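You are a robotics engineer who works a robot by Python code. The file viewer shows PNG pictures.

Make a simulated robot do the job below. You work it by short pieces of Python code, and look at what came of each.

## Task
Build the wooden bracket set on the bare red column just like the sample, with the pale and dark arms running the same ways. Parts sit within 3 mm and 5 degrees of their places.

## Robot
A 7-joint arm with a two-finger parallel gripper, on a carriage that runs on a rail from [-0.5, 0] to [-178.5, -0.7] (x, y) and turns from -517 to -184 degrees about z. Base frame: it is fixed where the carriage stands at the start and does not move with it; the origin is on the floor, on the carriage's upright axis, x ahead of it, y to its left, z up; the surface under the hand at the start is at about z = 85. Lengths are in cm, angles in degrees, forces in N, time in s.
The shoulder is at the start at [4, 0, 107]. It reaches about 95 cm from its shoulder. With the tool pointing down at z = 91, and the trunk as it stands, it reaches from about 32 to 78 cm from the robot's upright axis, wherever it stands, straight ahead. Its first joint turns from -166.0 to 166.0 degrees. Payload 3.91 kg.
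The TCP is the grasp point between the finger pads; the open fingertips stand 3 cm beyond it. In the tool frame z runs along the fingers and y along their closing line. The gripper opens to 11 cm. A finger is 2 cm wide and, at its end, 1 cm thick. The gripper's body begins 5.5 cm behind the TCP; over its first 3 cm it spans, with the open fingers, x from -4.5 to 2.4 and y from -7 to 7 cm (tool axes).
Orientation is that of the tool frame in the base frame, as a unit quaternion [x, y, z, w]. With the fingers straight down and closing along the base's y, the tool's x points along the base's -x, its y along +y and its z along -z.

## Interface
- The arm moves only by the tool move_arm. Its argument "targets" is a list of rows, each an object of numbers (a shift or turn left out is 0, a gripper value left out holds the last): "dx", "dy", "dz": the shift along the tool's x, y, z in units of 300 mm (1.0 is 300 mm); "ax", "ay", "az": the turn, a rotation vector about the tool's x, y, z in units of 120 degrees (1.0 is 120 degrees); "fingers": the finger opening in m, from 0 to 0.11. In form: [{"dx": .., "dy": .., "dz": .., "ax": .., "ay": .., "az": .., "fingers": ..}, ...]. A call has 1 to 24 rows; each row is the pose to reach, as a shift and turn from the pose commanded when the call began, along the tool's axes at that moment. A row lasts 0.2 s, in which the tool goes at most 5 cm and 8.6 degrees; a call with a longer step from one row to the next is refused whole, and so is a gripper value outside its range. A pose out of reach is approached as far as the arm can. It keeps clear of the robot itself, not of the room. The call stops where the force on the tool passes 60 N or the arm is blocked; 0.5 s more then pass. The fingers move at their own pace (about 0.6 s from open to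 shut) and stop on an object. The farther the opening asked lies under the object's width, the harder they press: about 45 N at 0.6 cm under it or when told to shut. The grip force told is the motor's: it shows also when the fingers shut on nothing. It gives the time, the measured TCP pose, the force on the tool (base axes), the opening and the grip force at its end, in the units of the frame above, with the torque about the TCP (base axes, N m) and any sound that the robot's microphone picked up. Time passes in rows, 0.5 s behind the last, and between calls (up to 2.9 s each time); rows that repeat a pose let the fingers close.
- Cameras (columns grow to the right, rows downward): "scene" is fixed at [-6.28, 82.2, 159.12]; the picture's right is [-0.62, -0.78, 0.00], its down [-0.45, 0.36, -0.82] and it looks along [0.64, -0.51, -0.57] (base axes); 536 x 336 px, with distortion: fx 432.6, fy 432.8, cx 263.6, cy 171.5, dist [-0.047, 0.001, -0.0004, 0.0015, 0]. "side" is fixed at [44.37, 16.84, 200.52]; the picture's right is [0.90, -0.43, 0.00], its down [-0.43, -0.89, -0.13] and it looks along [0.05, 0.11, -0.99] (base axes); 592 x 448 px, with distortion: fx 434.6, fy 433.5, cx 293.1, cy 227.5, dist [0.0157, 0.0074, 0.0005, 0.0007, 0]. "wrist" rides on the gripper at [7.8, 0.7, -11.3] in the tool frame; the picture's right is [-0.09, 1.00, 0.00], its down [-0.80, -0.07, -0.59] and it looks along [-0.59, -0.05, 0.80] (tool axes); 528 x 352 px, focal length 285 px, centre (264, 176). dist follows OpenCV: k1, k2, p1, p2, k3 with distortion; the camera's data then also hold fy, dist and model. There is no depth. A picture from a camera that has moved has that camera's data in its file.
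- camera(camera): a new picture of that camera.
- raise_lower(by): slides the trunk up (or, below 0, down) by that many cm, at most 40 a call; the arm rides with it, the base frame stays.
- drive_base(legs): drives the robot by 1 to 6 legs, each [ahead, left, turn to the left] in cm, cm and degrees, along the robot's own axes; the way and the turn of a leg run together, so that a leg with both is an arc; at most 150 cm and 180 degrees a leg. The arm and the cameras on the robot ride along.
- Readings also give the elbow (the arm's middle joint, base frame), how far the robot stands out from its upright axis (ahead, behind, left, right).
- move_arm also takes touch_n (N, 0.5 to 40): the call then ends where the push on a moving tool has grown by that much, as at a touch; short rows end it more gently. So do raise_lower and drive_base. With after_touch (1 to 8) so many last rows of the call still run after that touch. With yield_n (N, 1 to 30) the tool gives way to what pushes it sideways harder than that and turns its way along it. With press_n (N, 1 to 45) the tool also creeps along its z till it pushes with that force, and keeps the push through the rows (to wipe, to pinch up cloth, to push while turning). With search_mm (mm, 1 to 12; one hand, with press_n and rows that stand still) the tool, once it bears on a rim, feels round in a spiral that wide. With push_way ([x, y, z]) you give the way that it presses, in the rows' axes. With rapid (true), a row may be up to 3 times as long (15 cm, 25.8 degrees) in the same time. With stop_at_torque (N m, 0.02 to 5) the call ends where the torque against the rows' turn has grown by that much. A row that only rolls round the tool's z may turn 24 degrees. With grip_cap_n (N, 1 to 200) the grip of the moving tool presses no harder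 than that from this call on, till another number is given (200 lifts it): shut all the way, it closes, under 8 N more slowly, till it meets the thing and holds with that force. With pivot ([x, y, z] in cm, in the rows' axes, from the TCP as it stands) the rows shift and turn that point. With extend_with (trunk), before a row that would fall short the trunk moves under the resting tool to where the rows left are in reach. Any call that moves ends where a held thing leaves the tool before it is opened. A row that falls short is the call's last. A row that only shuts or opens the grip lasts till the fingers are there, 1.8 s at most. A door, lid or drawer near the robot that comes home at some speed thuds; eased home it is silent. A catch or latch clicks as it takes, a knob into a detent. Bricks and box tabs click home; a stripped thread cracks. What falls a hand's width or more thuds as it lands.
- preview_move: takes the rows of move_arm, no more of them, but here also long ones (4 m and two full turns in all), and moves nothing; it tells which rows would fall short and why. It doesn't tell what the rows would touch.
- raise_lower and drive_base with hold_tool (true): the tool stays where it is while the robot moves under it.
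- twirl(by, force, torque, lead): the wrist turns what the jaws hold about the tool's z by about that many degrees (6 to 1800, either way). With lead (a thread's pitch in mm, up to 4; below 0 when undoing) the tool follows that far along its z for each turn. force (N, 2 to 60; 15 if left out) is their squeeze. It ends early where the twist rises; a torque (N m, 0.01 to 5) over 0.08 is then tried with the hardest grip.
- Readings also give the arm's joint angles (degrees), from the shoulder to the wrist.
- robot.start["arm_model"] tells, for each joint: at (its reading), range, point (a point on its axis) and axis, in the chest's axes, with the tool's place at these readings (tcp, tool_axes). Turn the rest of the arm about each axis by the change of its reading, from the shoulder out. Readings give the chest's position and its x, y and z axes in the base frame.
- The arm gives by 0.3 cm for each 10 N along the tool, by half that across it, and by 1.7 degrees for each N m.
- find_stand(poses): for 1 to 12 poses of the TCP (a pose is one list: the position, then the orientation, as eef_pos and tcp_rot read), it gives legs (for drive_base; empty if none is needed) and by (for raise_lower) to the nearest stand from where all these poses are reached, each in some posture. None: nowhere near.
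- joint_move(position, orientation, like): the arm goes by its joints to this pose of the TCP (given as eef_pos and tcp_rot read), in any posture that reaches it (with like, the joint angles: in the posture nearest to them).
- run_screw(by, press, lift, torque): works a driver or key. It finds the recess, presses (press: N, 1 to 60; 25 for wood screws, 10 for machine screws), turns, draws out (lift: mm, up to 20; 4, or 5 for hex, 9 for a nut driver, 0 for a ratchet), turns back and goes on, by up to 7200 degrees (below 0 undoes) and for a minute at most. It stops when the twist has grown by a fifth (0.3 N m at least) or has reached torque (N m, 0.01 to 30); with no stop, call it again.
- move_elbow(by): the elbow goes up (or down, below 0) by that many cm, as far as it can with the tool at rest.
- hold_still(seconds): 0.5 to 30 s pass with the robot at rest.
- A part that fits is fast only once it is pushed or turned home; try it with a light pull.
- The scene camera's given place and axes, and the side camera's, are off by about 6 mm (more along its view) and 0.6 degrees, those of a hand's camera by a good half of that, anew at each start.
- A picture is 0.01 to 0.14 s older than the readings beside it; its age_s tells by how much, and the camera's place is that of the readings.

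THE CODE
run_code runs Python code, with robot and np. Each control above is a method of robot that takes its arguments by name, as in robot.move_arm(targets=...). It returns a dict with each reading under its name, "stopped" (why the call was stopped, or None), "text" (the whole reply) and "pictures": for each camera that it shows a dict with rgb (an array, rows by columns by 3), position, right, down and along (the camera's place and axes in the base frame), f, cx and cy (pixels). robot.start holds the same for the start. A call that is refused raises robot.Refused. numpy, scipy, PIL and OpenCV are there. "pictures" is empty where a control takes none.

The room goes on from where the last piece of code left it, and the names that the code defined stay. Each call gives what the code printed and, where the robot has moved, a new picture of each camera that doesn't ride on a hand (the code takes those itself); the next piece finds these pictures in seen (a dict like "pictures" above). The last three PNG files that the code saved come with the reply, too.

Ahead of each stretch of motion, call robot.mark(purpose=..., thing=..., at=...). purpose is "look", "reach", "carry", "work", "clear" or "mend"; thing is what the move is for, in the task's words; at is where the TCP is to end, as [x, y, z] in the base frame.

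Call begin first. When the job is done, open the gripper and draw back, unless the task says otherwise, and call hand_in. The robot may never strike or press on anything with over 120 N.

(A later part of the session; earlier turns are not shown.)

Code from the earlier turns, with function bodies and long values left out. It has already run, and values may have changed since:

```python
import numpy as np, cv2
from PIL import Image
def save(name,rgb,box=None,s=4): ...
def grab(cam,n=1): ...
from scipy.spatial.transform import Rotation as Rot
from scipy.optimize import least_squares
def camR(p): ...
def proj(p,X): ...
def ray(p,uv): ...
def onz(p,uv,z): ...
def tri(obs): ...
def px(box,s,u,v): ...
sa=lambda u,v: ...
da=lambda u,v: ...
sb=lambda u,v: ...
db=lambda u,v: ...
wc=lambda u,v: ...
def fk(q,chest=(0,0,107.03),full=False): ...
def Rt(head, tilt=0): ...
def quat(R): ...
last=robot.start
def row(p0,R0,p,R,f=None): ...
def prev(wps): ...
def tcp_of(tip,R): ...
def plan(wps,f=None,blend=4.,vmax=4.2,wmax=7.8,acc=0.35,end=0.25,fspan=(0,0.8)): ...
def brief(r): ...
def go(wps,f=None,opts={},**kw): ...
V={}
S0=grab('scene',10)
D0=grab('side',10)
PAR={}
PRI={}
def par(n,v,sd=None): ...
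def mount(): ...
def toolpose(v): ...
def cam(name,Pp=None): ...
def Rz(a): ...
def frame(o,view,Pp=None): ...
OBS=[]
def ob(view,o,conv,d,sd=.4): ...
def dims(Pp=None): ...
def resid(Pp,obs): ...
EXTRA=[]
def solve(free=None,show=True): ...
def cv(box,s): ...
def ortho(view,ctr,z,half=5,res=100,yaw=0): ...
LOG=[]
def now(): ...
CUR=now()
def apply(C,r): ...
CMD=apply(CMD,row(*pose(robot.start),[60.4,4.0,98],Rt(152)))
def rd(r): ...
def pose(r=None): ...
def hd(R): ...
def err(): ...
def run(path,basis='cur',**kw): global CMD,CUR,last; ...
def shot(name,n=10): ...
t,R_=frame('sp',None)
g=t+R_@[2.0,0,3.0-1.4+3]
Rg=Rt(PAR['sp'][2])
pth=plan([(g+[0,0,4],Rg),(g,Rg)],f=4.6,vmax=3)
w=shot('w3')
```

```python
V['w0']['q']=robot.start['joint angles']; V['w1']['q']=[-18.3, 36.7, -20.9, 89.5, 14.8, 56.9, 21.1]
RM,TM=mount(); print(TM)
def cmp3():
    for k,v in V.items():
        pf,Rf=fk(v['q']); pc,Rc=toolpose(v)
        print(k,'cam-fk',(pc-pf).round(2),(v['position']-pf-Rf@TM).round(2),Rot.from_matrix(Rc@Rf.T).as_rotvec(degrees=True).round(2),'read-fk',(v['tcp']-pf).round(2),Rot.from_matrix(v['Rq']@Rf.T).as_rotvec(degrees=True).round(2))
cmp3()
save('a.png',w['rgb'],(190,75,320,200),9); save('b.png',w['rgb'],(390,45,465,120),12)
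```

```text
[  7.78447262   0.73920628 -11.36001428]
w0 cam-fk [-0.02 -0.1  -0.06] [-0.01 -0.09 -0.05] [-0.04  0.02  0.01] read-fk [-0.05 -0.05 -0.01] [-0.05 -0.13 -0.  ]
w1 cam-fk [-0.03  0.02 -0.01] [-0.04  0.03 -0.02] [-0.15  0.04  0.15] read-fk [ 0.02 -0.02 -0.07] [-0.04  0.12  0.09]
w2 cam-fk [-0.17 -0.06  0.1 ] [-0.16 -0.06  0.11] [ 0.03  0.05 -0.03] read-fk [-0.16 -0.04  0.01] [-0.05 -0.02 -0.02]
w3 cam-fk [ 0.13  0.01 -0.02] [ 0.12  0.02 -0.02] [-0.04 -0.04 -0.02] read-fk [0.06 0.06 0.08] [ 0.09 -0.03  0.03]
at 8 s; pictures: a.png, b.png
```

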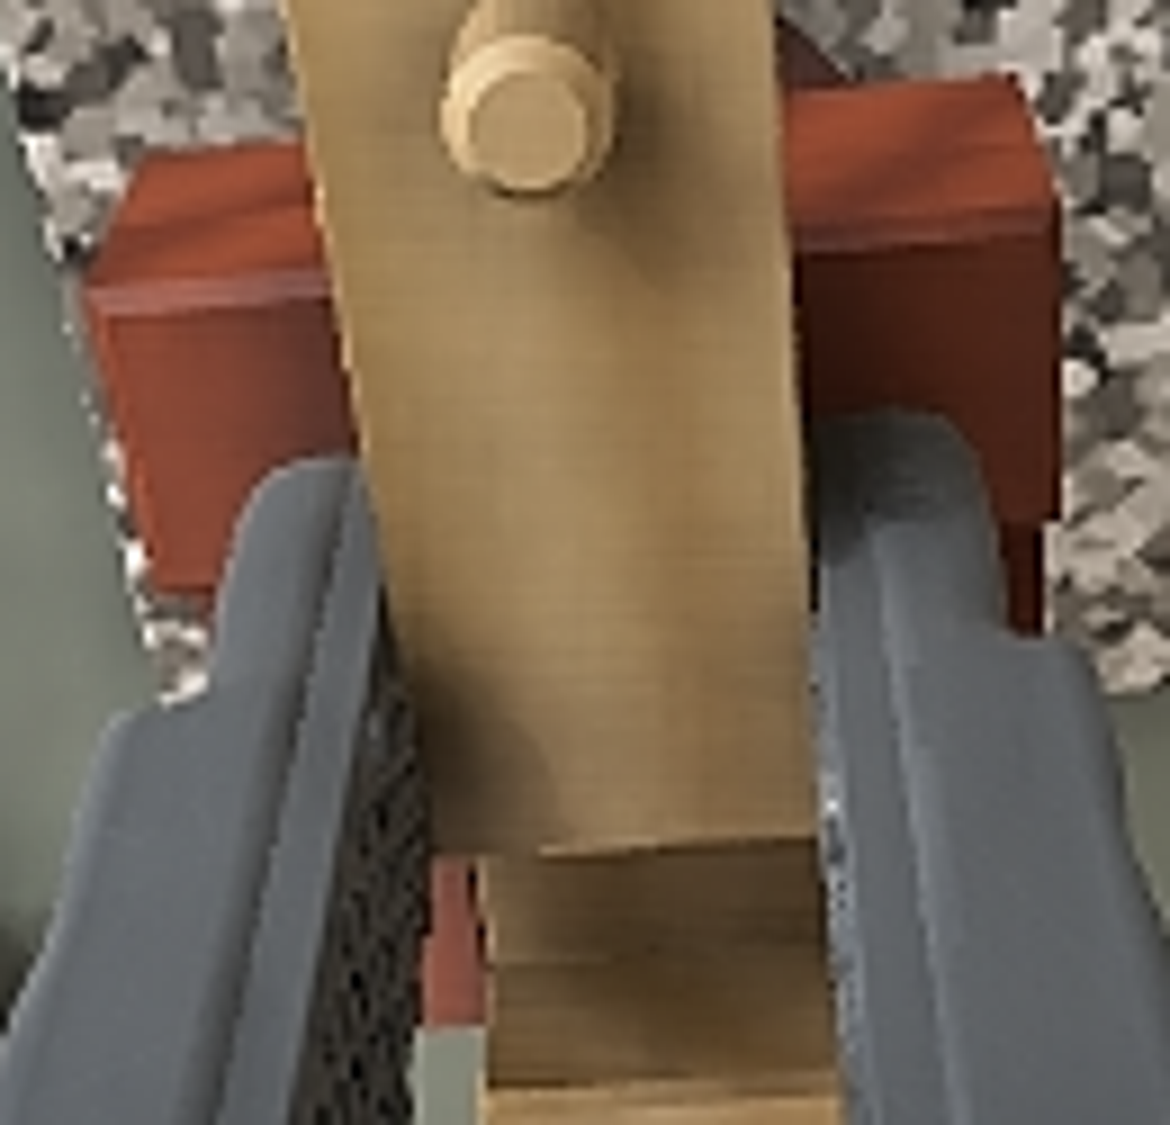

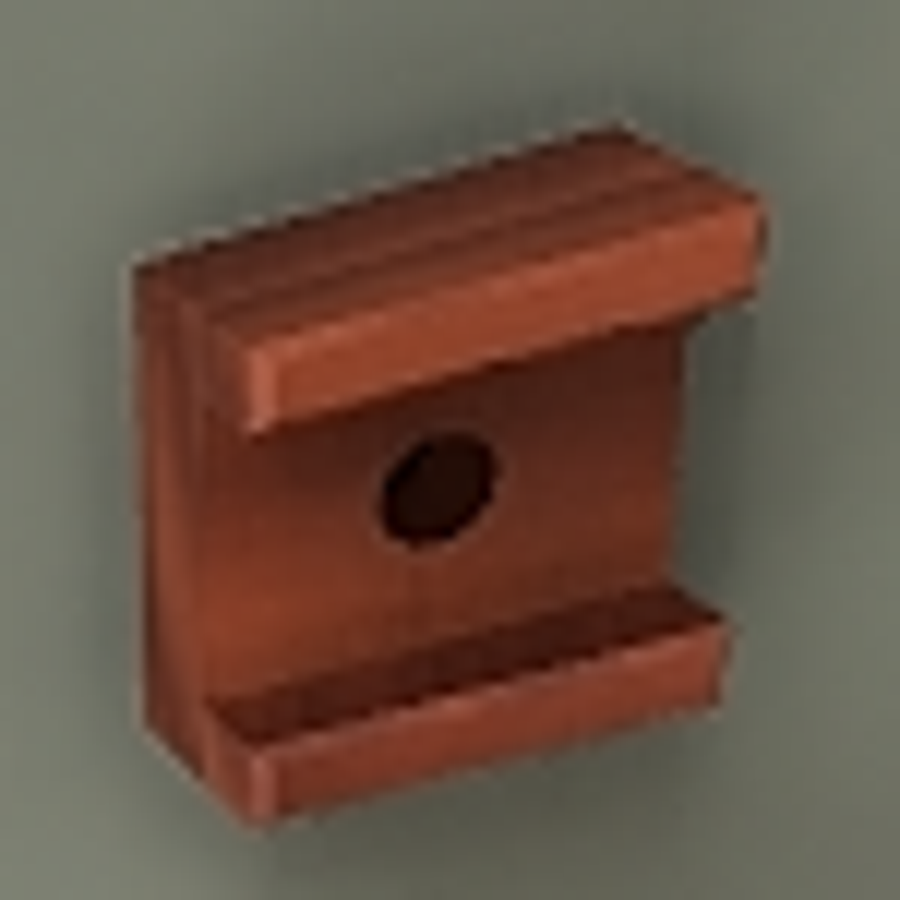

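```python
def campose(v):
    R=Rot.from_matrix(camR(v).T@RM.T).as_matrix(); return v['position']-R@TM,R
def fuse(v,r):
    pc,Rc=campose(v); pr,Rr=rd(r); pf,Rf=fk(r['joint angles'],r['chest position'])
    return (pc+pr)/2,Rot.from_matrix([Rc,Rr,Rf]).mean().as_matrix()
for k,v in V.items():
    v['T']=fuse(v,{'eef_pos':v['tcp'],'tcp_rot':quat(v['Rq']),'joint angles':v['q'],'chest position':[0,0,107.03]}); par('v_'+k,np.zeros(6),[.04]*3+[.06]*3)
def now(): return fuse(robot.camera(camera='wrist')['pictures']['wrist'],last)
def shot(name,n=10):
    p=grab('wrist',n); p['tcp'],p['Rq']=rd(last); p['open']=last['opening']; p['q']=last['joint angles']; p['T']=fuse(p,last); V[name]=p; par('v_'+name,np.zeros(6),[.04]*3+[.06]*3); return p
def rv(a): return cv2.Rodrigues(np.radians(np.asarray(a,float)))[0]
def tp(view,Pp=None):
    d=(Pp or PAR)['v_'+view]; p,R=V[view]['T']; return p+d[:3],rv(d[3:])@R
def cam(name,Pp=None):
    Pp=Pp or PAR
    p,c=(S0,Pp['cs']) if name=='S' else (D0,Pp['cd']) if name=='D' else (V[name],Pp['cw'])
    if name in V:
        t,Rr=tp(name,Pp); pos=t+Rr@TM; R=(Rr@RM).T
    else: pos=p['position']; R=camR(p)
    q=dict(p); q['position']=pos+R.T@c[:3]; q['right'],q['down'],q['along']=rv(c[3:]).T@R; return q
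def eul(a): return Rz(a[0])@rv([0,a[1],0])@rv([a[2],0,0])
def frame(o,view=None,Pp=None):
    Pp=Pp or PAR
    if o=='tool': return tp(view,Pp)
    v=Pp[o]
    if o.startswith('pt'): return v,np.eye(3)
    if len(v)==3: return np.array([v[0],v[1],Pp['zt'][0]]),Rz(v[2])
    if len(v)==4: return np.array([v[0],v[1],v[3]]),Rz(v[2])
    R=eul(v[3:])
    if o.startswith('H'):
        p,Rr=tp(view,Pp); return p+Rr@v[:3],Rr@np.diag([1,-1,-1.])@R
    return v[:3],R
def solve(free=None,show=True):
    names=free or list(PAR); x0=np.concatenate([PAR[n] for n in names])
    obs=OBS if free is None else [o for o in OBS if o[1] in free or 'v_'+o[0] in free]
    def un(x):
        Pp=dict(PAR); i=0
        for n in names: k=len(PAR[n]); Pp[n]=x[i:i+k]; i+=k
        return Pp
    def fun(x):
        Pp=un(x); return np.concatenate([resid(Pp,obs).ravel()]+[(Pp[n]-PRI[n][0])/PRI[n][1] for n in names if PRI[n]]+[np.atleast_1d(g(Pp)) for g in EXTRA])
    s=least_squares(fun,x0,loss='soft_l1',f_scale=2,max_nfev=15,x_scale='jac',ftol=1e-4); PAR.update(un(s.x))
    SD=un(np.sqrt(np.diag(np.linalg.pinv(s.jac.T@s.jac))))
    if show:
        for n in names:
            if len(PAR[n])>1 and (show is True or n in show): print(n,PAR[n].round(2),'+-',SD[n].round(2))
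        print(', '.join('%s %.2f(%.2f)'%(n,PAR[n][0],SD[n][0]) for n in names if len(PAR[n])==1))
        r=resid(PAR,obs); print('rms',np.sqrt((r**2).mean()).round(2))
        for o,x in zip(obs,r):
            if np.abs(x).max()>2.5: print('  out',o[:3],(x*o[5]).round(1))
def resid(Pp,obs):
    dm=dims(Pp); G={}; out=np.zeros((len(obs),2)); C={}
    for i,o in enumerate(obs): G.setdefault(o[:2],[]).append(i)
    for (view,o),ii in G.items():
        if view not in C: C[view]=cam(view,Pp)
        t,R=frame(o,view,Pp); X=np.array([eval(obs[i][3],{},dm) for i in ii],float); U=proj(C[view],t+X@R.T)
        for i,u in zip(ii,U):
            m=obs[i][4]
            if len(m)==2: out[i]=(u-m)/obs[i][5]
            else: out[i,0]=((u[0]-m[0])*m[2]+(u[1]-m[1])*m[3])/obs[i][5]
    return out
par('cx_',1.95,.1); par('cb',7.2,.7); par('Hsp',[-2.15,0,4.47,0,0,0],[.3,.03,.3,.3,.5,.3])
c=cv((150,0),5.5)
ob('w3','Hsp',c,{'Ls/2,w/2,h':(364,247),'Ls/2,-w/2,h':(679,218),'po,0,h+ph':(542,491),'nw/2,w/2,h':(483,940),'nw/2,-w/2,h':(722,923),'-nw/2,w/2,h':(513,1090),'-nw/2,-w/2,h':(735,1077),'-nw/2,w/2,h/2':(520,1001),'-nw/2,-w/2,h/2':(727,988)})
ob('w3','ld',c,{'Ll/2,w/2,h':(35,992),'Ll/2,-w/2,h':(160,996)},.5)
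c=cv((190,75),9)
ob('w3','cap',c,{'-cs_/2,cs_/2,ct':(82,303),'cs_/2,cs_/2,ct':(1062,211),'-cs_/2,cx_/2,ct':(151,600),'cs_/2,cx_/2,ct':(1061,524),'-cs_/2,cs_/2,cb':(141,157),'cs_/2,cs_/2,cb':(1017,73)})
ob('w3','b1',cv((390,45),12),{'-bl/2,bw/2,0':(134,268),'bl/2,bw/2,0':(620,122),'-bl/2,-bw/2,0':(142,722),'-bl/2,bw/2,bh':(260,350),'bl/2,bw/2,bh':(772,200),'bl/2,bc/2,bh':(762,293),'-bl/2,bc/2,bh':(260,437),'-bl/2,-bc/2,bh':(262,752),'-bl/2,-bw/2,bh':(261,829),'bl/2,-bc/2,bh':(732,620),'bl/2,-bw/2,bh':(722,705),'0,0,bf':(438,488)})
OBS[:]=[o for o in OBS if o[:2] not in (('w0','cap'),('S','cap'))]
ob('w0','cap',cv((470,95),13),{'cs_/2,-cs_/2,ct':(474,863),'cc/2,-cs_/2,ct':(548,701),'cs_/2,-cs_/2,cb':(308,736),'-cs_/2,-cs_/2,cb':(545,200),'-cs_/2,-cs_/2,ct':(740,305),'cs_/2,-cx_/2,ct':(697,846)},.5)
ob('S','cap',cv((275,162),20),{'cs_/2,cs_/2,ct':(108,320),'cs_/2,-cs_/2,ct':(510,118),'-cs_/2,-cs_/2,ct':(888,368),'cc/2,-cx_/2,ct':(490,262),'-cs_/2,cs_/2,cb':(472,755)},.5)
# the held arm stood on the table in w2
EXTRA.append(lambda Pp:np.r_[(frame('Hsp','w2',Pp)[0]-frame('sp',None,Pp)[0])/[.05,.05,.02],frame('Hsp','w2',Pp)[1][2,:2]/.003])
solve()
print(frame('Hsp','w3'),tp('w3')[0])
```

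```text
cw [ 0.25 -0.05 -0.17  0.04  0.05  0.13] +- [0.03 0.05 0.06 0.11 0.09 0.09]
cs [-0.33 -0.29  1.38 -0.5  -0.   -0.36] +- [0.34 0.36 0.31 0.19 0.17 0.12]
cd [ 0.08  0.13  0.64 -0.16  0.14 -0.06] +- [0.46 0.4  0.26 0.2  0.24 0.15]
sp [ 62.64   3.12 152.02] +- [0.04 0.04 0.15]
sd [67.79 66.28 77.23] +- [0.18 0.16 0.67]
lp [ 65.6   36.06 -11.21] +- [0.1  0.09 0.28]
ld [45.02  1.43 79.06] +- [0.04 0.05 0.14]
b1 [72.69 20.3  11.97] +- [0.05 0.04 0.25]
b2 [ 78.92  53.19 -13.99] +- [0.16 0.14 1.74]
b3 [ 54.78  50.77 -11.88] +- [0.13 0.12 1.51]
b4 [46.59 42.47 24.53] +- [0.11 0.11 1.46]
cap [57.56 20.12  0.44] +- [0.04 0.04 0.18]
v_w0 [ 0.   -0.01  0.   -0.02 -0.01 -0.03] +- [0.04 0.04 0.04 0.06 0.06 0.05]
v_w1 [-0.04  0.01 -0.    0.01  0.02  0.03] +- [0.03 0.03 0.03 0.06 0.06 0.06]
v_w2 [ 0.01 -0.02  0.02 -0.02  0.   -0.  ] +- [0.03 0.04 0.03 0.06 0.06 0.06]
v_w3 [ 0.02  0.01 -0.02  0.   -0.01  0.02] +- [0.04 0.04 0.04 0.06 0.06 0.06]
Hsp [-2.03 -0.03  4.4  -0.09 -0.07  0.03] +- [0.04 0.02 0.09 0.13 0.16 0.15]
zt 84.68(0.09), w 2.39(0.01), h 3.04(0.05), Ls 14.95(0.05), Ll 23.99(0.06), nw 1.97(0.02), po 5.80(0.02), ph 0.88(0.04), bl 3.38(0.02), bw 3.79(0.02), bf 1.22(0.04), bh 2.13(0.03), bc 2.50(0.03), cs_ 6.77(0.02), cc 2.52(0.14), ct 9.84(0.05), cf 8.50(1.00), fz 3.00(0.05), fw 0.91(0.01), cx_ 2.00(0.05), cb 7.06(0.06)
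rms 0.67
  out ('w0', 'sp', 'Ls/2,w/2,h') [1.6 0.9]
  out ('D', 'sd', 'Ls/2,w/2,h') [-1.5  0.4]
(array([57.79779709, 20.30432234, 95.46190121]), array([[-0.00104695, -0.99999909, -0.00085639],
       [ 0.99999848, -0.00104575, -0.00139778],
       [ 0.00139688, -0.00085785,  0.99999866]])) [57.81747943 22.33822492 99.86580682]
at 8 s; pictures: none, as the robot has not moved
```

```python
c=cv((150,0),5.5); A=[onz(cam('w3'),c(*u),85.8) for u in ((180,270),(305,790),(969,200),(948,810))]; print(np.round(A,2))
def tool_for(H,pos,yaw):
    v=PAR[H]; Rh=np.diag([1,-1,-1.])@eul(v[3:]); R=Rz(yaw)@Rh.T; return np.asarray(pos,float)-R@v[:3],R
CUR=tp('w3'); cx,cy,cyaw=PAR['cap']
T=lambda z:tool_for('Hsp',[cx,cy,z],90+0.35)
run([(*T(z),None) for z in (95.25,95.0,94.75,94.5,94.2,93.9,93.6,93.4,93.2,93.05,92.9,92.75)],touch_n=5)
print(last['text'])
w=shot('w4'); print(frame('Hsp','w4')[0]); save('a.png',w['rgb'],(180,75,330,205),8)
```

```text
[[51.58 25.26 85.8 ]
 [51.57 16.16 85.8 ]
 [63.51 25.18 85.8 ]
 [63.54 14.65 85.8 ]]
t 9.8 pos [57.49 21.97 98.64] head 90.16 z [ 0.0014  0.0014 -1.    ] F [-0.4, -0.2, -0.5] T [-0.02, 0.03, 0.02] open 2.34 44.7 q [-45.4, 40.8, -34.8, 86.4, 25.2, 60.7, 94.6] elbow [24.62, 17.92, 133.45] chest 107.02 STOP stopped in row 7: the force on the tool changed by as much as was asked; the commanded pose now lies on the row's line, as far along as the tool got
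   joints allow a turn about the tool's z of [100.0, -320.0]
   stopped in row 7 the force on the tool changed by as much as was asked; the commanded pose now lies on the row's line, as far along as the tool got
  est [57.53 22.   98.63] head 90.13 z [ 0.0016  0.0003 -1.    ] | err vs cmd [-0.04 -0.12  1.34] [ 0.17  0.01 -0.11]
time: 9.8
eef_pos: [57.49, 21.97, 98.64]
tcp_rot: [0.706, 0.708, 0.001, 0.0]
contact_force: [-0.4, -0.2, -0.5]
ft_torque: [-0.02, 0.03, 0.02]
opening: 2.34
finger_force: 44.7
joint angles: [-45.4, 40.8, -34.8, 86.4, 25.2, 60.7, 94.6]
elbow: [24.62, 17.92, 133.45]
joints allow a turn about the tool's z of: [100.0, -320.0]
trunk travel left (down, up): [-51.5, 7.5]
robot x, y, heading: [0.34, -0.12, 0.1]
stands out: [63.1, 199.5, 32.4, 20.9]
chest position: [0.0, 0.01, 107.02]
chest axes: [[1.0, 0.0, 0.0], [0.0, 1.0, 0.0], [0.0, 0.0, 1.0]]
stopped in row 7: the force on the tool changed by as much as was asked; the commanded pose now lies on the row's line, as far along as the tool got
[57.50809758 19.96742447 94.22268169]
at 10 s; pictures: scene, side, a.png
```

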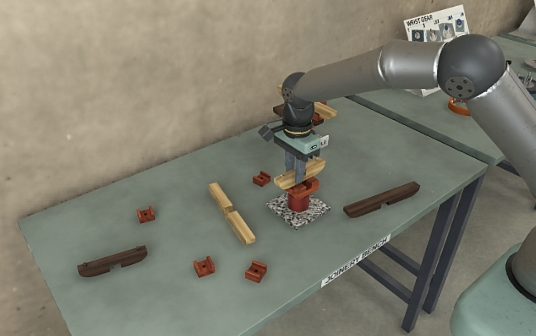

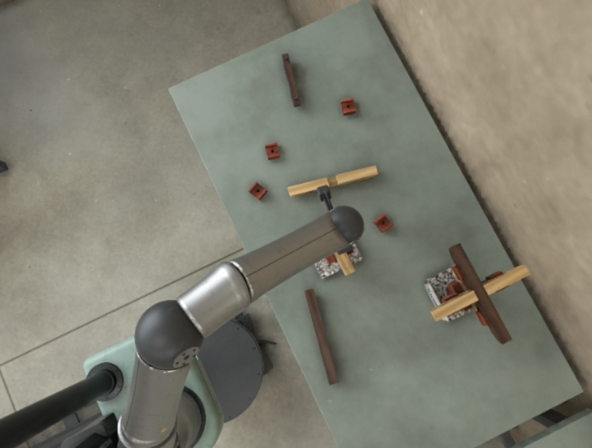

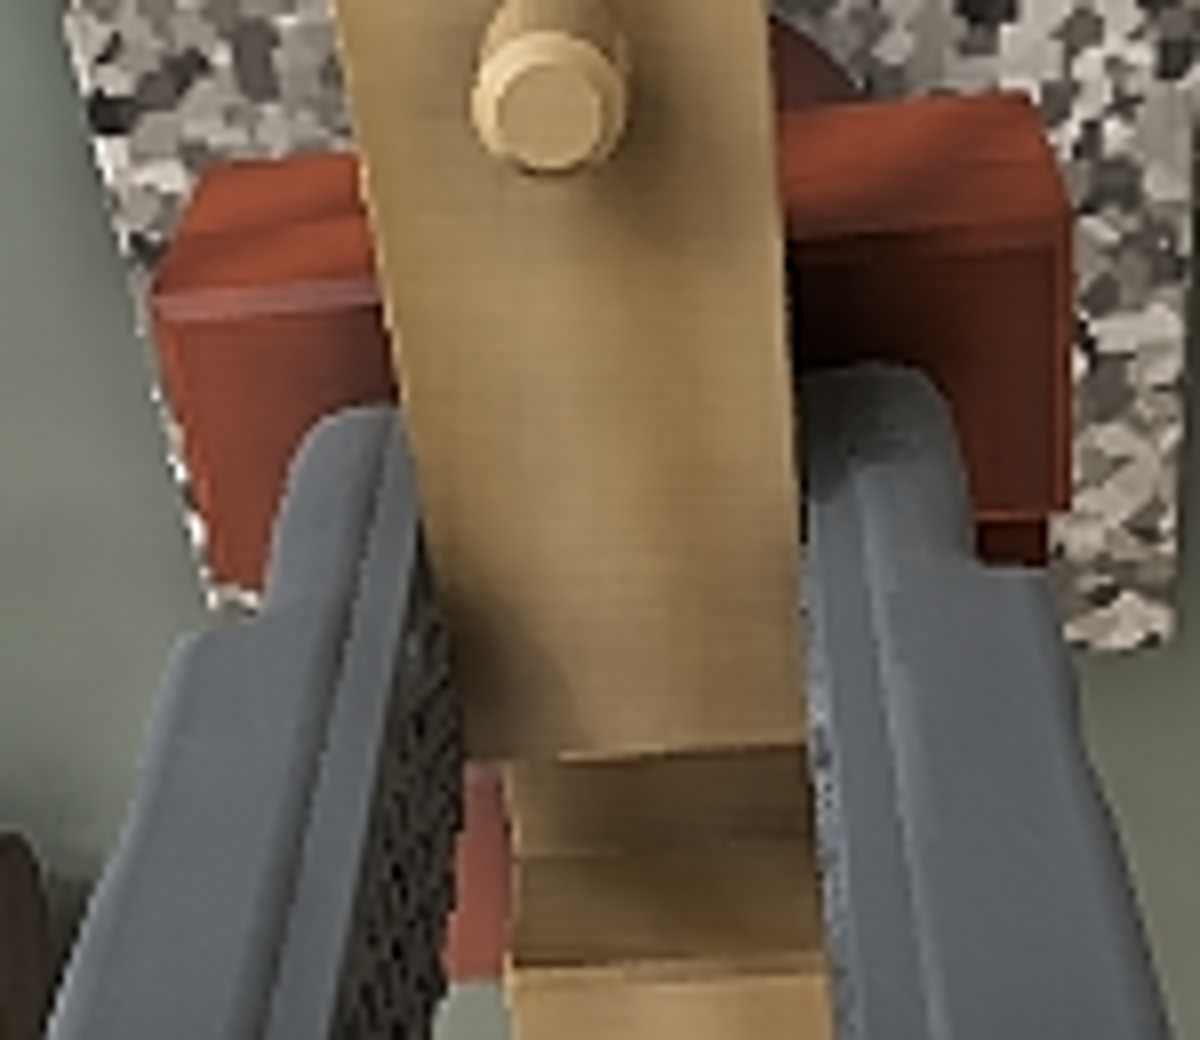

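```python
from scipy.ndimage import map_coordinates, gaussian_filter1d
def P3(view,o,e):
    t,R=frame(o,view); return t+R@np.array(eval(e,{},dims()),float)
EDG=[]
def edge(view,o,a,b,s0=.15,s1=.85,rng=2.5,sd=.25,feat=None):
    c=cam(view); A,B=P3(view,o,a),P3(view,o,b); ua,ub=proj(c,[A,B]); L=np.linalg.norm(ub-ua); tt=(ub-ua)/L; nn=np.array([-tt[1],tt[0]])
    img=c['rgb']
    if feat=='red': img=(img[...,0]-img[...,1])[...,None]
    if feat=='yel': img=(img[...,0]-img[...,2])[...,None]
    res=[]
    for lo,hi in ((s0,(s0+s1)/2),((s0+s1)/2,s1)):
        ss=np.linspace(lo,hi,max(5,int(L*(hi-lo)*2))); U=proj(c,A+np.outer(ss,B-A)); ds=np.arange(-rng-1.5,rng+1.51,.1)
        Q=U[:,None,:]+ds[None,:,None]*nn
        pr=np.stack([map_coordinates(img[...,k],[Q[...,1],Q[...,0]],order=1).mean(0) for k in range(img.shape[2])],1)
        g=np.linalg.norm(gaussian_filter1d(pr,5,axis=0,order=1),axis=1)*10; g[np.abs(ds)>rng]=0
        j=g.argmax(); sm=(lo+hi)/2; m=proj(c,A+sm*(B-A))[0]+ds[j]*nn; res.append((round(float(ds[j]),1),int(g[j])))
        if abs(ds[j])>rng-.15 or g[j]<3: continue
        ea,eb=a.split(','),b.split(','); e=','.join('(%s)*%.4f+(%s)*%.4f'%(x,1-sm,y,sm) if x!=y else x for x,y in zip(ea,eb))
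        OBS[:]=[x for x in OBS if x[:3]!=(view,o,e)]
        OBS.append((view,o,e,compile(e,'e','eval'),np.r_[m,nn],sd))
    print('  edge',view,o,a,'>',b,res)
def boxe(x0,x1,y0,y1,z0,z1):
    E=[]
    for y in (y0,y1):
        for z in (z0,z1): E.append(((x0,y,z),(x1,y,z)))
    for x in (x0,x1):
        for z in (z0,z1): E.append(((x,y0,z),(x,y1,z)))
        for y in (y0,y1): E.append(((x,y,z0),(x,y,z1)))
    return E
def circ(x,y,z,r): a=np.linspace(0,2*np.pi,17); return [((x+r*np.cos(u),y+r*np.sin(u),z),(x+r*np.cos(v),y+r*np.sin(v),z)) for u,v in zip(a,a[1:])]
def wire(kind):
    d=dims(); g=d.get
    if kind=='cap':
        return sum([boxe(sx*g('cc')/2,sx*g('cs_')/2,sy*g('cx_')/2,sy*g('cs_')/2,g('cf'),g('ct')) for sx in(-1,1) for sy in(-1,1)],[])+boxe(-g('cs_')/2,g('cs_')/2,-g('cs_')/2,g('cs_')/2,g('cb'),g('cf'))
    if kind=='b': return boxe(-g('bl')/2,g('bl')/2,-g('bw')/2,g('bw')/2,0,g('bf'))+sum([boxe(-g('bl')/2,g('bl')/2,s*g('bc')/2,s*g('bw')/2,g('bf'),g('bh')) for s in(-1,1)],[])+circ(0,0,g('bf'),.45)
    L=g('Ls') if kind[0]=='s' else g('Ll'); w_=g('wd',1.8) if kind=='sd' else g('w'); n=g('nw') if kind=='sp' else g('nl',2.55); h=g('h')
    E=boxe(-L/2,L/2,-w_/2,w_/2,0,h)+(boxe(-n/2,n/2,-w_/2,w_/2,h/2,h) if kind[1]=='p' else boxe(-n/2,n/2,-w_/2,w_/2,0,h/2))
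    if kind[0]=='s': E+=sum([circ(s*g('po'),0,h+g('ph'),.28)+circ(s*g('po'),0,h,.4) for s in(-1,1)],[])
    return E
def overlay(fn,view,objs,box,s,gam=1.):
    c=cam(view); im=Image.fromarray((255*(c['rgb']/255)**gam).astype(np.uint8)).crop(box); im=np.array(im.resize((int(im.width*s),int(im.height*s)),Image.BICUBIC))
    for (o,k),col in zip(objs,[(0,255,255),(255,255,0),(255,0,255),(0,255,0),(80,120,255)]*3):
        t,R=frame(o,view)
        for e in wire(k):
            u=(proj(c,t+np.array(e)@R.T)+.5-box[:2])*s; cv2.line(im,tuple(int(x) for x in u[0]),tuple(int(x) for x in u[1]),col,1,cv2.LINE_AA)
    Image.fromarray(im).save(fn)
ob('w4','cap',cv((180,75),8),{'-cs_/2,cs_/2,ct':(147,307),'cs_/2,cs_/2,ct':(1075,223),'-cs_/2,cx_/2,ct':(213,588),'cs_/2,cx_/2,ct':(1070,516),'-cs_/2,cs_/2,cb':(208,167),'cs_/2,cs_/2,cb':(1031,90)})
for vw in ('w3','w4'):
    edge(vw,'cap','-cs_/2,cs_/2,cb','cs_/2,cs_/2,cb',.02,.16,feat='red'); edge(vw,'cap','-cs_/2,cs_/2,cb','cs_/2,cs_/2,cb',.83,.98,feat='red')
    edge(vw,'cap','-cs_/2,cs_/2,ct-.1','-cs_/2,cx_/2,ct-.1',feat='red'); edge(vw,'cap','cs_/2,cs_/2,ct-.1','cs_/2,cx_/2,ct-.1',feat='red')
    edge(vw,'cap','-1.75,-cs_/2,ct-.07','-1.4,-cs_/2,ct-.07',0,1,feat='red')
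edge('w2','Hsp','Ls/2,w/2,h','nw/2,w/2,h',.05,.8,feat='yel'); edge('w2','Hsp','Ls/2,-w/2,h','nw/2,-w/2,h',.05,.8,feat='yel')
solve(show=['cw','cap','Hsp','v_w3','v_w4'])
t,R_=frame('Hsp','w4'); print(t,np.degrees(np.arctan2(R_[1,0],R_[0,0])),tp('w4')[0])
overlay('a.png','w4',[('cap','cap'),('Hsp','sp')],(180,25,330,215),6)
```

```text
edge w3 cap -cs_/2,cs_/2,cb > cs_/2,cs_/2,cb [(-0.2, 20), (-0.3, 22)]
  edge w3 cap -cs_/2,cs_/2,cb > cs_/2,cs_/2,cb [(-0.3, 23), (-0.2, 19)]
  edge w3 cap -cs_/2,cs_/2,ct-.1 > -cs_/2,cx_/2,ct-.1 [(0.1, 23), (0.2, 24)]
  edge w3 cap cs_/2,cs_/2,ct-.1 > cs_/2,cx_/2,ct-.1 [(-0.3, 11), (-0.2, 10)]
  edge w3 cap -1.75,-cs_/2,ct-.07 > -1.4,-cs_/2,ct-.07 [(-0.6, 17), (-0.6, 8)]
  edge w4 cap -cs_/2,cs_/2,cb > cs_/2,cs_/2,cb [(1.7, 21), (1.6, 22)]
  edge w4 cap -cs_/2,cs_/2,cb > cs_/2,cs_/2,cb [(1.9, 21), (2.0, 17)]
  edge w4 cap -cs_/2,cs_/2,ct-.1 > -cs_/2,cx_/2,ct-.1 [(1.1, 23), (1.2, 25)]
  edge w4 cap cs_/2,cs_/2,ct-.1 > cs_/2,cx_/2,ct-.1 [(1.0, 12), (1.0, 13)]
  edge w4 cap -1.75,-cs_/2,ct-.07 > -1.4,-cs_/2,ct-.07 [(0.9, 3), (-0.2, 2)]
  edge w2 Hsp Ls/2,w/2,h > nw/2,w/2,h [(0.2, 23), (0.1, 21)]
  edge w2 Hsp Ls/2,-w/2,h > nw/2,-w/2,h [(-0.3, 21), (-0.3, 20)]
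cw [ 0.25 -0.09 -0.18 -0.08  0.06  0.06] +- [0.03 0.04 0.06 0.1  0.09 0.09]
cap [57.53 20.08  0.39] +- [0.03 0.04 0.13]
v_w3 [-0.01 -0.04 -0.02 -0.02 -0.01  0.01] +- [0.03 0.04 0.03 0.06 0.06 0.05]
Hsp [-2.01 -0.03  4.35 -0.05 -0.09  0.05] +- [0.04 0.02 0.09 0.12 0.16 0.15]
v_w4 [ 0.04  0.08 -0.   -0.    0.01  0.02] +- [0.03 0.04 0.03 0.06 0.06 0.06]
zt 84.74(0.09), w 2.39(0.01), h 3.02(0.05), Ls 14.93(0.05), Ll 23.95(0.06), nw 1.97(0.02), po 5.80(0.02), ph 0.88(0.04), bl 3.37(0.02), bw 3.78(0.02), bf 1.21(0.04), bh 2.13(0.03), bc 2.50(0.03), cs_ 6.77(0.02), cc 2.51(0.14), ct 9.80(0.05), cf 8.50(1.00), fz 3.00(0.05), fw 0.91(0.02), cx_ 1.97(0.03), cb 7.03(0.05)
rms 0.66
  out ('w0', 'sp', 'Ls/2,w/2,h') [1.7 0.9]
  out ('D', 'sd', 'Ls/2,w/2,h') [-1.5  0.4]
[57.55021888 20.07284383 94.27309934] 90.09472706864447 [57.56434977 22.07734513 98.62303685]
at 10 s; pictures: a.png
```

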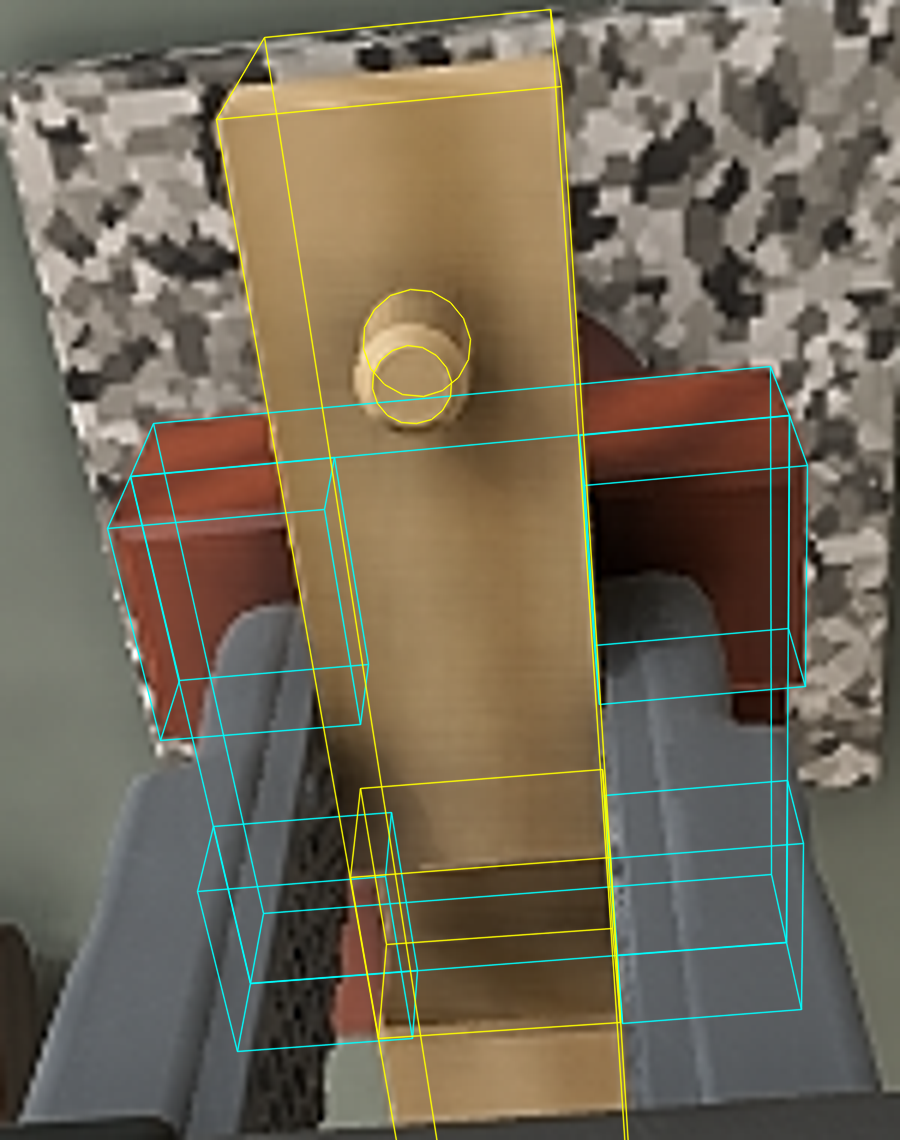

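```python
CUR=tp('w4'); CMD=CUR; cx,cy,cyaw=PAR['cap']
T=lambda z:tool_for('Hsp',[cx,cy,z],90+0.3)
run([(*T(z),None) for z in (94.05,93.8,93.55,93.3,93.1,92.95,92.8,92.7)],touch_n=10)
w=shot('w5'); print(frame('Hsp','w5')[0]); overlay('a.png','w5',[('cap','cap'),('Hsp','sp')],(180,25,330,215),6)
S=grab('scene',6); save('b.png',S['rgb'],(260,135,340,215),10)
```

```text
t 11.7 pos [57.4  22.04 97.8 ] head 90.16 z [ 0.0014  0.0014 -1.    ] F [-0.3, 0.1, -0.3] T [0.0, 0.01, -0.01] open 2.34 45.1 q [-45.1, 41.3, -34.3, 86.8, 25.5, 59.7, 94.3] elbow [25.02, 17.83, 133.38] chest 107.01 STOP stopped in row 7: the force on the tool changed by as much as was asked; the commanded pose now lies on the row's line, as far along as the tool got
   joints allow a turn about the tool's z of [100.0, -320.0]
   stopped in row 7 the force on the tool changed by as much as was asked; the commanded pose now lies on the row's line, as far along as the tool got
  est [57.47 22.1  97.77] head 90.20 z [ 0.0018  0.0008 -1.    ] | err vs cmd [-0.07  0.    0.72] [ 0.13 -0.06 -0.15]
[57.46052197 20.09606595 93.41700522]
at 12 s; pictures: scene, side, a.png, b.png
```

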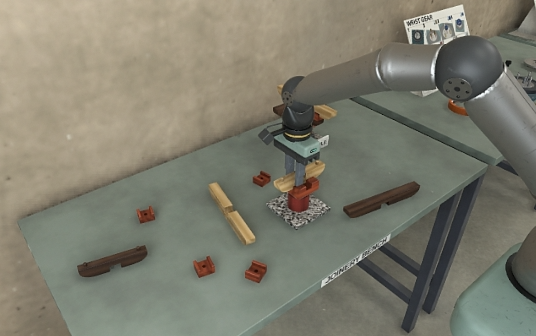

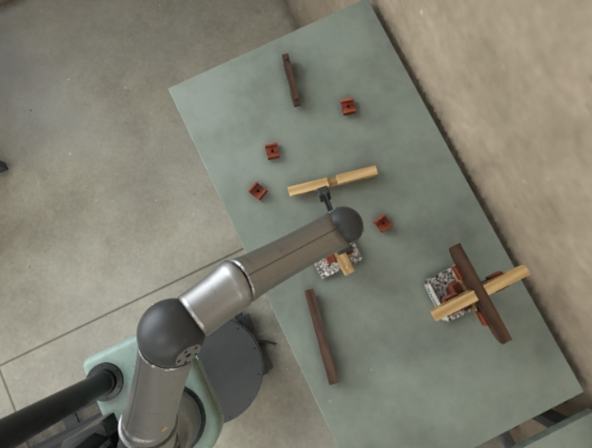

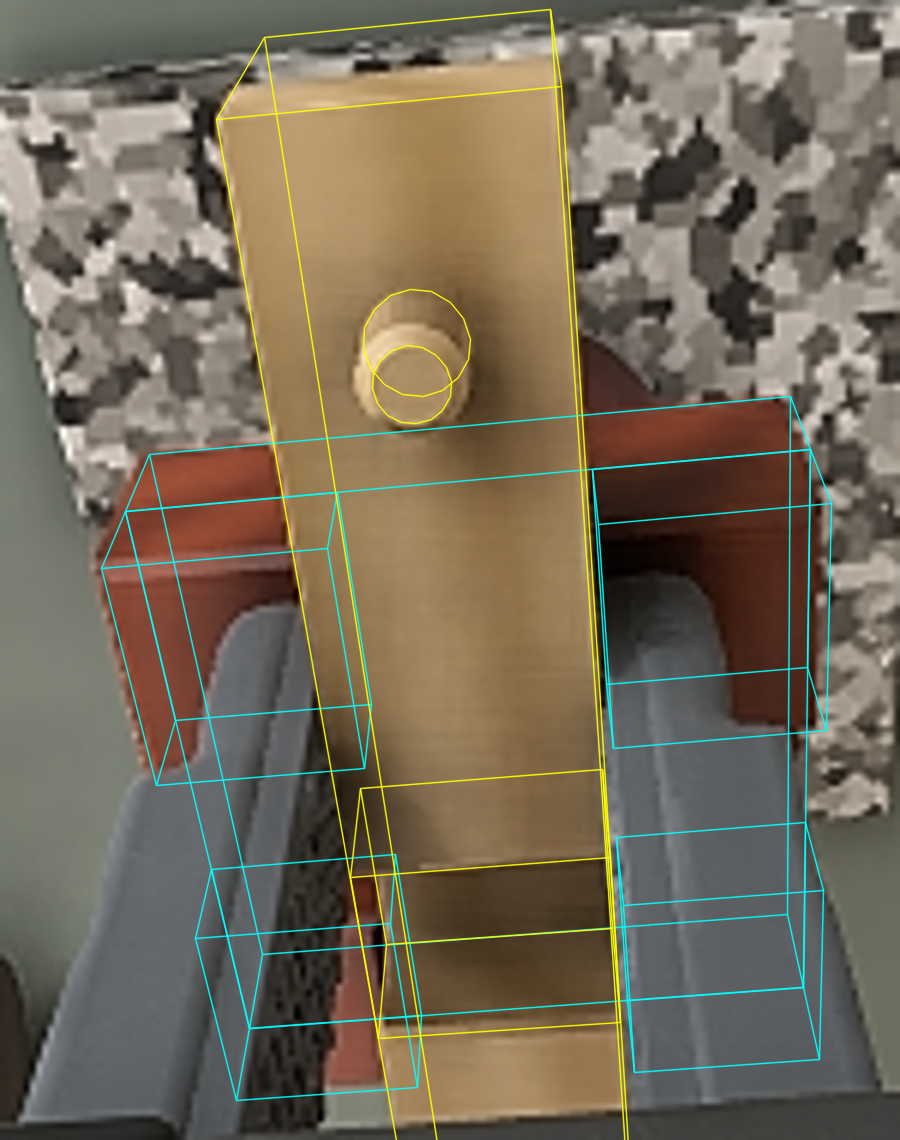

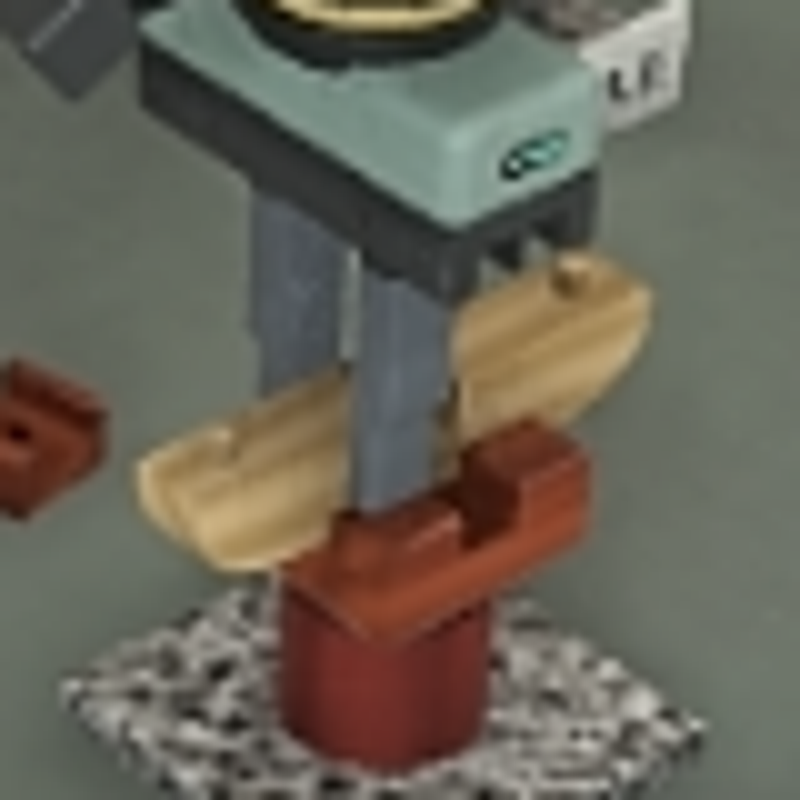

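```python
vw='w5'
edge(vw,'cap','-cs_/2,cs_/2,cb','cs_/2,cs_/2,cb',.02,.16,feat='red'); edge(vw,'cap','-cs_/2,cs_/2,cb','cs_/2,cs_/2,cb',.83,.98,feat='red')
edge(vw,'cap','-cs_/2,cs_/2,ct-.1','-cs_/2,cx_/2,ct-.1',feat='red'); edge(vw,'cap','cs_/2,cs_/2,ct-.1','cs_/2,cx_/2,ct-.1',feat='red')
edge(vw,'cap','-2.0,-cs_/2,ct-.07','-1.7,-cs_/2,ct-.07',0,1,feat='red')
for vw in ('w3','w4','w5'):
    edge(vw,'b1','-bl/2,bw/2,0','bl/2,bw/2,0',feat='red'); edge(vw,'b1','-bl/2,bw/2,0','-bl/2,-bw/2,0',feat='red')
solve(show=['cw','cap','Hsp','v_w5'])
t,R_=frame('Hsp','w5'); print(t,np.degrees(np.arctan2(R_[1,0],R_[0,0])),tp('w5')[0])
CUR=tp('w5'); CMD=CUR
t,R_=frame('sd')
for tl in (48,50,52,55):
  for off in (3.2,3.8):
    Rg=Rt(PAR['sd'][2],tl); g=tcp_of(t+R_@[-off,0,1.6],Rg); print(tl,off,np.linalg.norm(g-20.5*Rg[:,2]-[4,0,107]).round(2),end=' ')
    R2=Rt(0,tl); pl=tcp_of([57.53-off,20.08,93.35+1.6],R2)
    prev([(CUR[0]+[0,0,6],Rt(90)),(g+[0,0,5],Rg),(g,Rg),(g+[-2,-3,8],Rg),((g+pl)/2+[0,0,10],Rt(39,tl)),(pl+[0,0,6],R2),(pl,R2)])
```

```text
edge w5 cap -cs_/2,cs_/2,cb > cs_/2,cs_/2,cb [(-0.1, 21), (-0.2, 22)]
  edge w5 cap -cs_/2,cs_/2,cb > cs_/2,cs_/2,cb [(-0.2, 19), (-0.1, 16)]
  edge w5 cap -cs_/2,cs_/2,ct-.1 > -cs_/2,cx_/2,ct-.1 [(1.6, 24), (1.6, 25)]
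  edge w5 cap cs_/2,cs_/2,ct-.1 > cs_/2,cx_/2,ct-.1 [(1.3, 11), (1.6, 10)]
  edge w5 cap -2.0,-cs_/2,ct-.07 > -1.7,-cs_/2,ct-.07 [(-0.4, 20), (-0.4, 18)]
  edge w3 b1 -bl/2,bw/2,0 > bl/2,bw/2,0 [(0.1, 13), (0.1, 13)]
  edge w3 b1 -bl/2,bw/2,0 > -bl/2,-bw/2,0 [(0.4, 19), (0.1, 20)]
  edge w4 b1 -bl/2,bw/2,0 > bl/2,bw/2,0 [(0.1, 13), (0.1, 13)]
  edge w4 b1 -bl/2,bw/2,0 > -bl/2,-bw/2,0 [(0.6, 19), (0.4, 19)]
  edge w5 b1 -bl/2,bw/2,0 > bl/2,bw/2,0 [(-0.1, 13), (-0.1, 13)]
  edge w5 b1 -bl/2,bw/2,0 > -bl/2,-bw/2,0 [(1.5, 20), (1.2, 18)]
cw [ 0.24 -0.09 -0.18 -0.1   0.09  0.03] +- [0.03 0.04 0.06 0.1  0.08 0.09]
cap [57.51 20.09  0.41] +- [0.03 0.04 0.12]
Hsp [-2.   -0.02  4.34 -0.02 -0.09  0.05] +- [0.04 0.02 0.08 0.12 0.16 0.15]
v_w5 [ 0.07 -0.01  0.01 -0.   -0.    0.02] +- [0.03 0.03 0.03 0.06 0.05 0.05]
zt 84.75(0.09), w 2.39(0.01), h 3.02(0.05), Ls 14.92(0.05), Ll 23.95(0.05), nw 1.97(0.02), po 5.80(0.02), ph 0.88(0.04), bl 3.38(0.02), bw 3.77(0.02), bf 1.22(0.04), bh 2.13(0.03), bc 2.50(0.03), cs_ 6.77(0.02), cc 2.51(0.14), ct 9.79(0.05), cf 8.50(1.00), fz 3.00(0.05), fw 0.91(0.02), cx_ 1.96(0.03), cb 7.03(0.05)
rms 0.64
  out ('w0', 'sp', 'Ls/2,w/2,h') [1.7 1. ]
  out ('D', 'sd', 'Ls/2,w/2,h') [-1.5  0.4]
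[57.52868251 20.0978782  93.43589795] 90.2009540320312 [57.53707155 22.09235518 97.7741708 ]
48 3.2 75.07 would fall short: row 2, 3 (row 2: the arm is stretched; short by 1.1 cm and 1.0 degrees; another posture of the arm reaches the last pose; with extend_with the robot looks for a place from which the rows are in reach)
48 3.8 74.61 every row is in reach
50 3.2 74.7 would fall short: row 2, 3 (row 2: the arm is stretched; short by 0.3 cm and 0.0 degrees; another posture of the arm reaches the last pose; with extend_with the robot looks for a place from which the rows are in reach)
50 3.8 74.24 every row is in reach
52 3.2 74.35 every row is in reach
52 3.8 73.9 every row is in reach
55 3.2 73.89 every row is in reach
55 3.8 73.43 every row is in reach
at 12 s; pictures: scene, side
```

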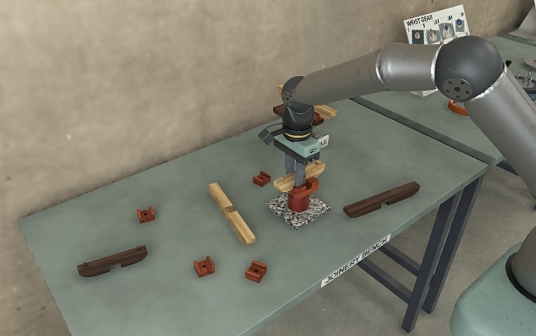

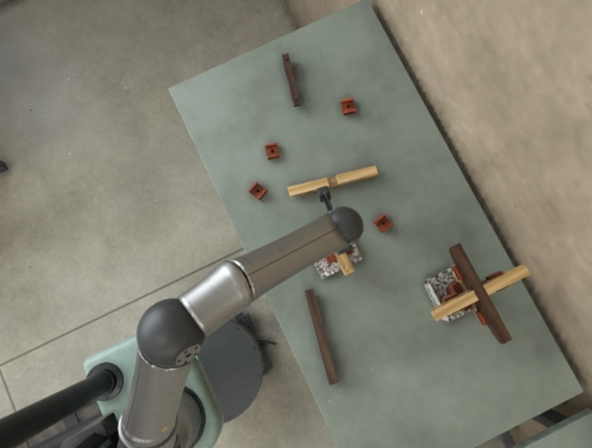

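```python
p,R_=CUR
robot.mark(purpose='clear',thing='short pale arm',at=(p+[0,0,5]).round(1).tolist())
run([(p,R_,4.4)]+plan([(p+[0,0,5],R_)],acc=.4,end=.5))
t,Ro=frame('sd'); TL=54; Rg=Rt(PAR['sd'][2],TL); g=tcp_of(t+Ro@[-3.6,0,1.5],Rg); print(g)
robot.mark(purpose='reach',thing='short dark arm',at=g.round(1).tolist())
go([(g+Ro@[-3,0,11],Rt(PAR['sd'][2],TL-3)),(g+Ro@[-0.5,0,5],Rg)])
w=shot('w6'); overlay('a.png','w6',[('sd','sd')],(150,0,370,225),5.5); save('b.png',w['rgb'],(150,0,370,225),5.5)
```

```text
t 13.0 pos [ 57.46  22.1  102.93] head 90.16 z [ 0.0014  0.0014 -1.    ] F [0.4, -0.4, -0.4] T [0.0, -0.02, 0.01] open 4.43 0.0 q [-45.7, 38.1, -35.7, 83.7, 23.2, 65.6, 96.1] elbow [23.4, 16.75, 135.14] chest 107.02 STOP None
   joints allow a turn about the tool's z of [100.0, -320.0]
  est [ 57.53  22.19 102.88] head 90.15 z [ 0.0011  0.0001 -1.    ] | err vs cmd [-0.01  0.1   0.1 ] [-0.04  0.04 -0.07]
[66.30937959 60.30616252 88.01349064]
13 rows
t 16.1 pos [66.12 59.64 92.6 ] head 77.51 z [ 0.1705  0.7877 -0.592 ] F [-0.1, -1.2, 0.6] T [0.0, 0.0, -0.02] open 4.43 0.1 q [-38.8, 75.4, -7.9, 33.8, 64.3, 41.9, 102.7] elbow [33.66, 23.17, 113.18] chest 107.06 STOP None
   joints allow a turn about the tool's z of [70.0, -290.0]
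  est [66.08 59.75 92.7 ] head 77.66 z [ 0.1711  0.7872 -0.5924] | err vs cmd [-0.09  0.02 -0.25] [-0.34  0.22  0.25]
at 16 s; pictures: scene, side, a.png, b.png
```

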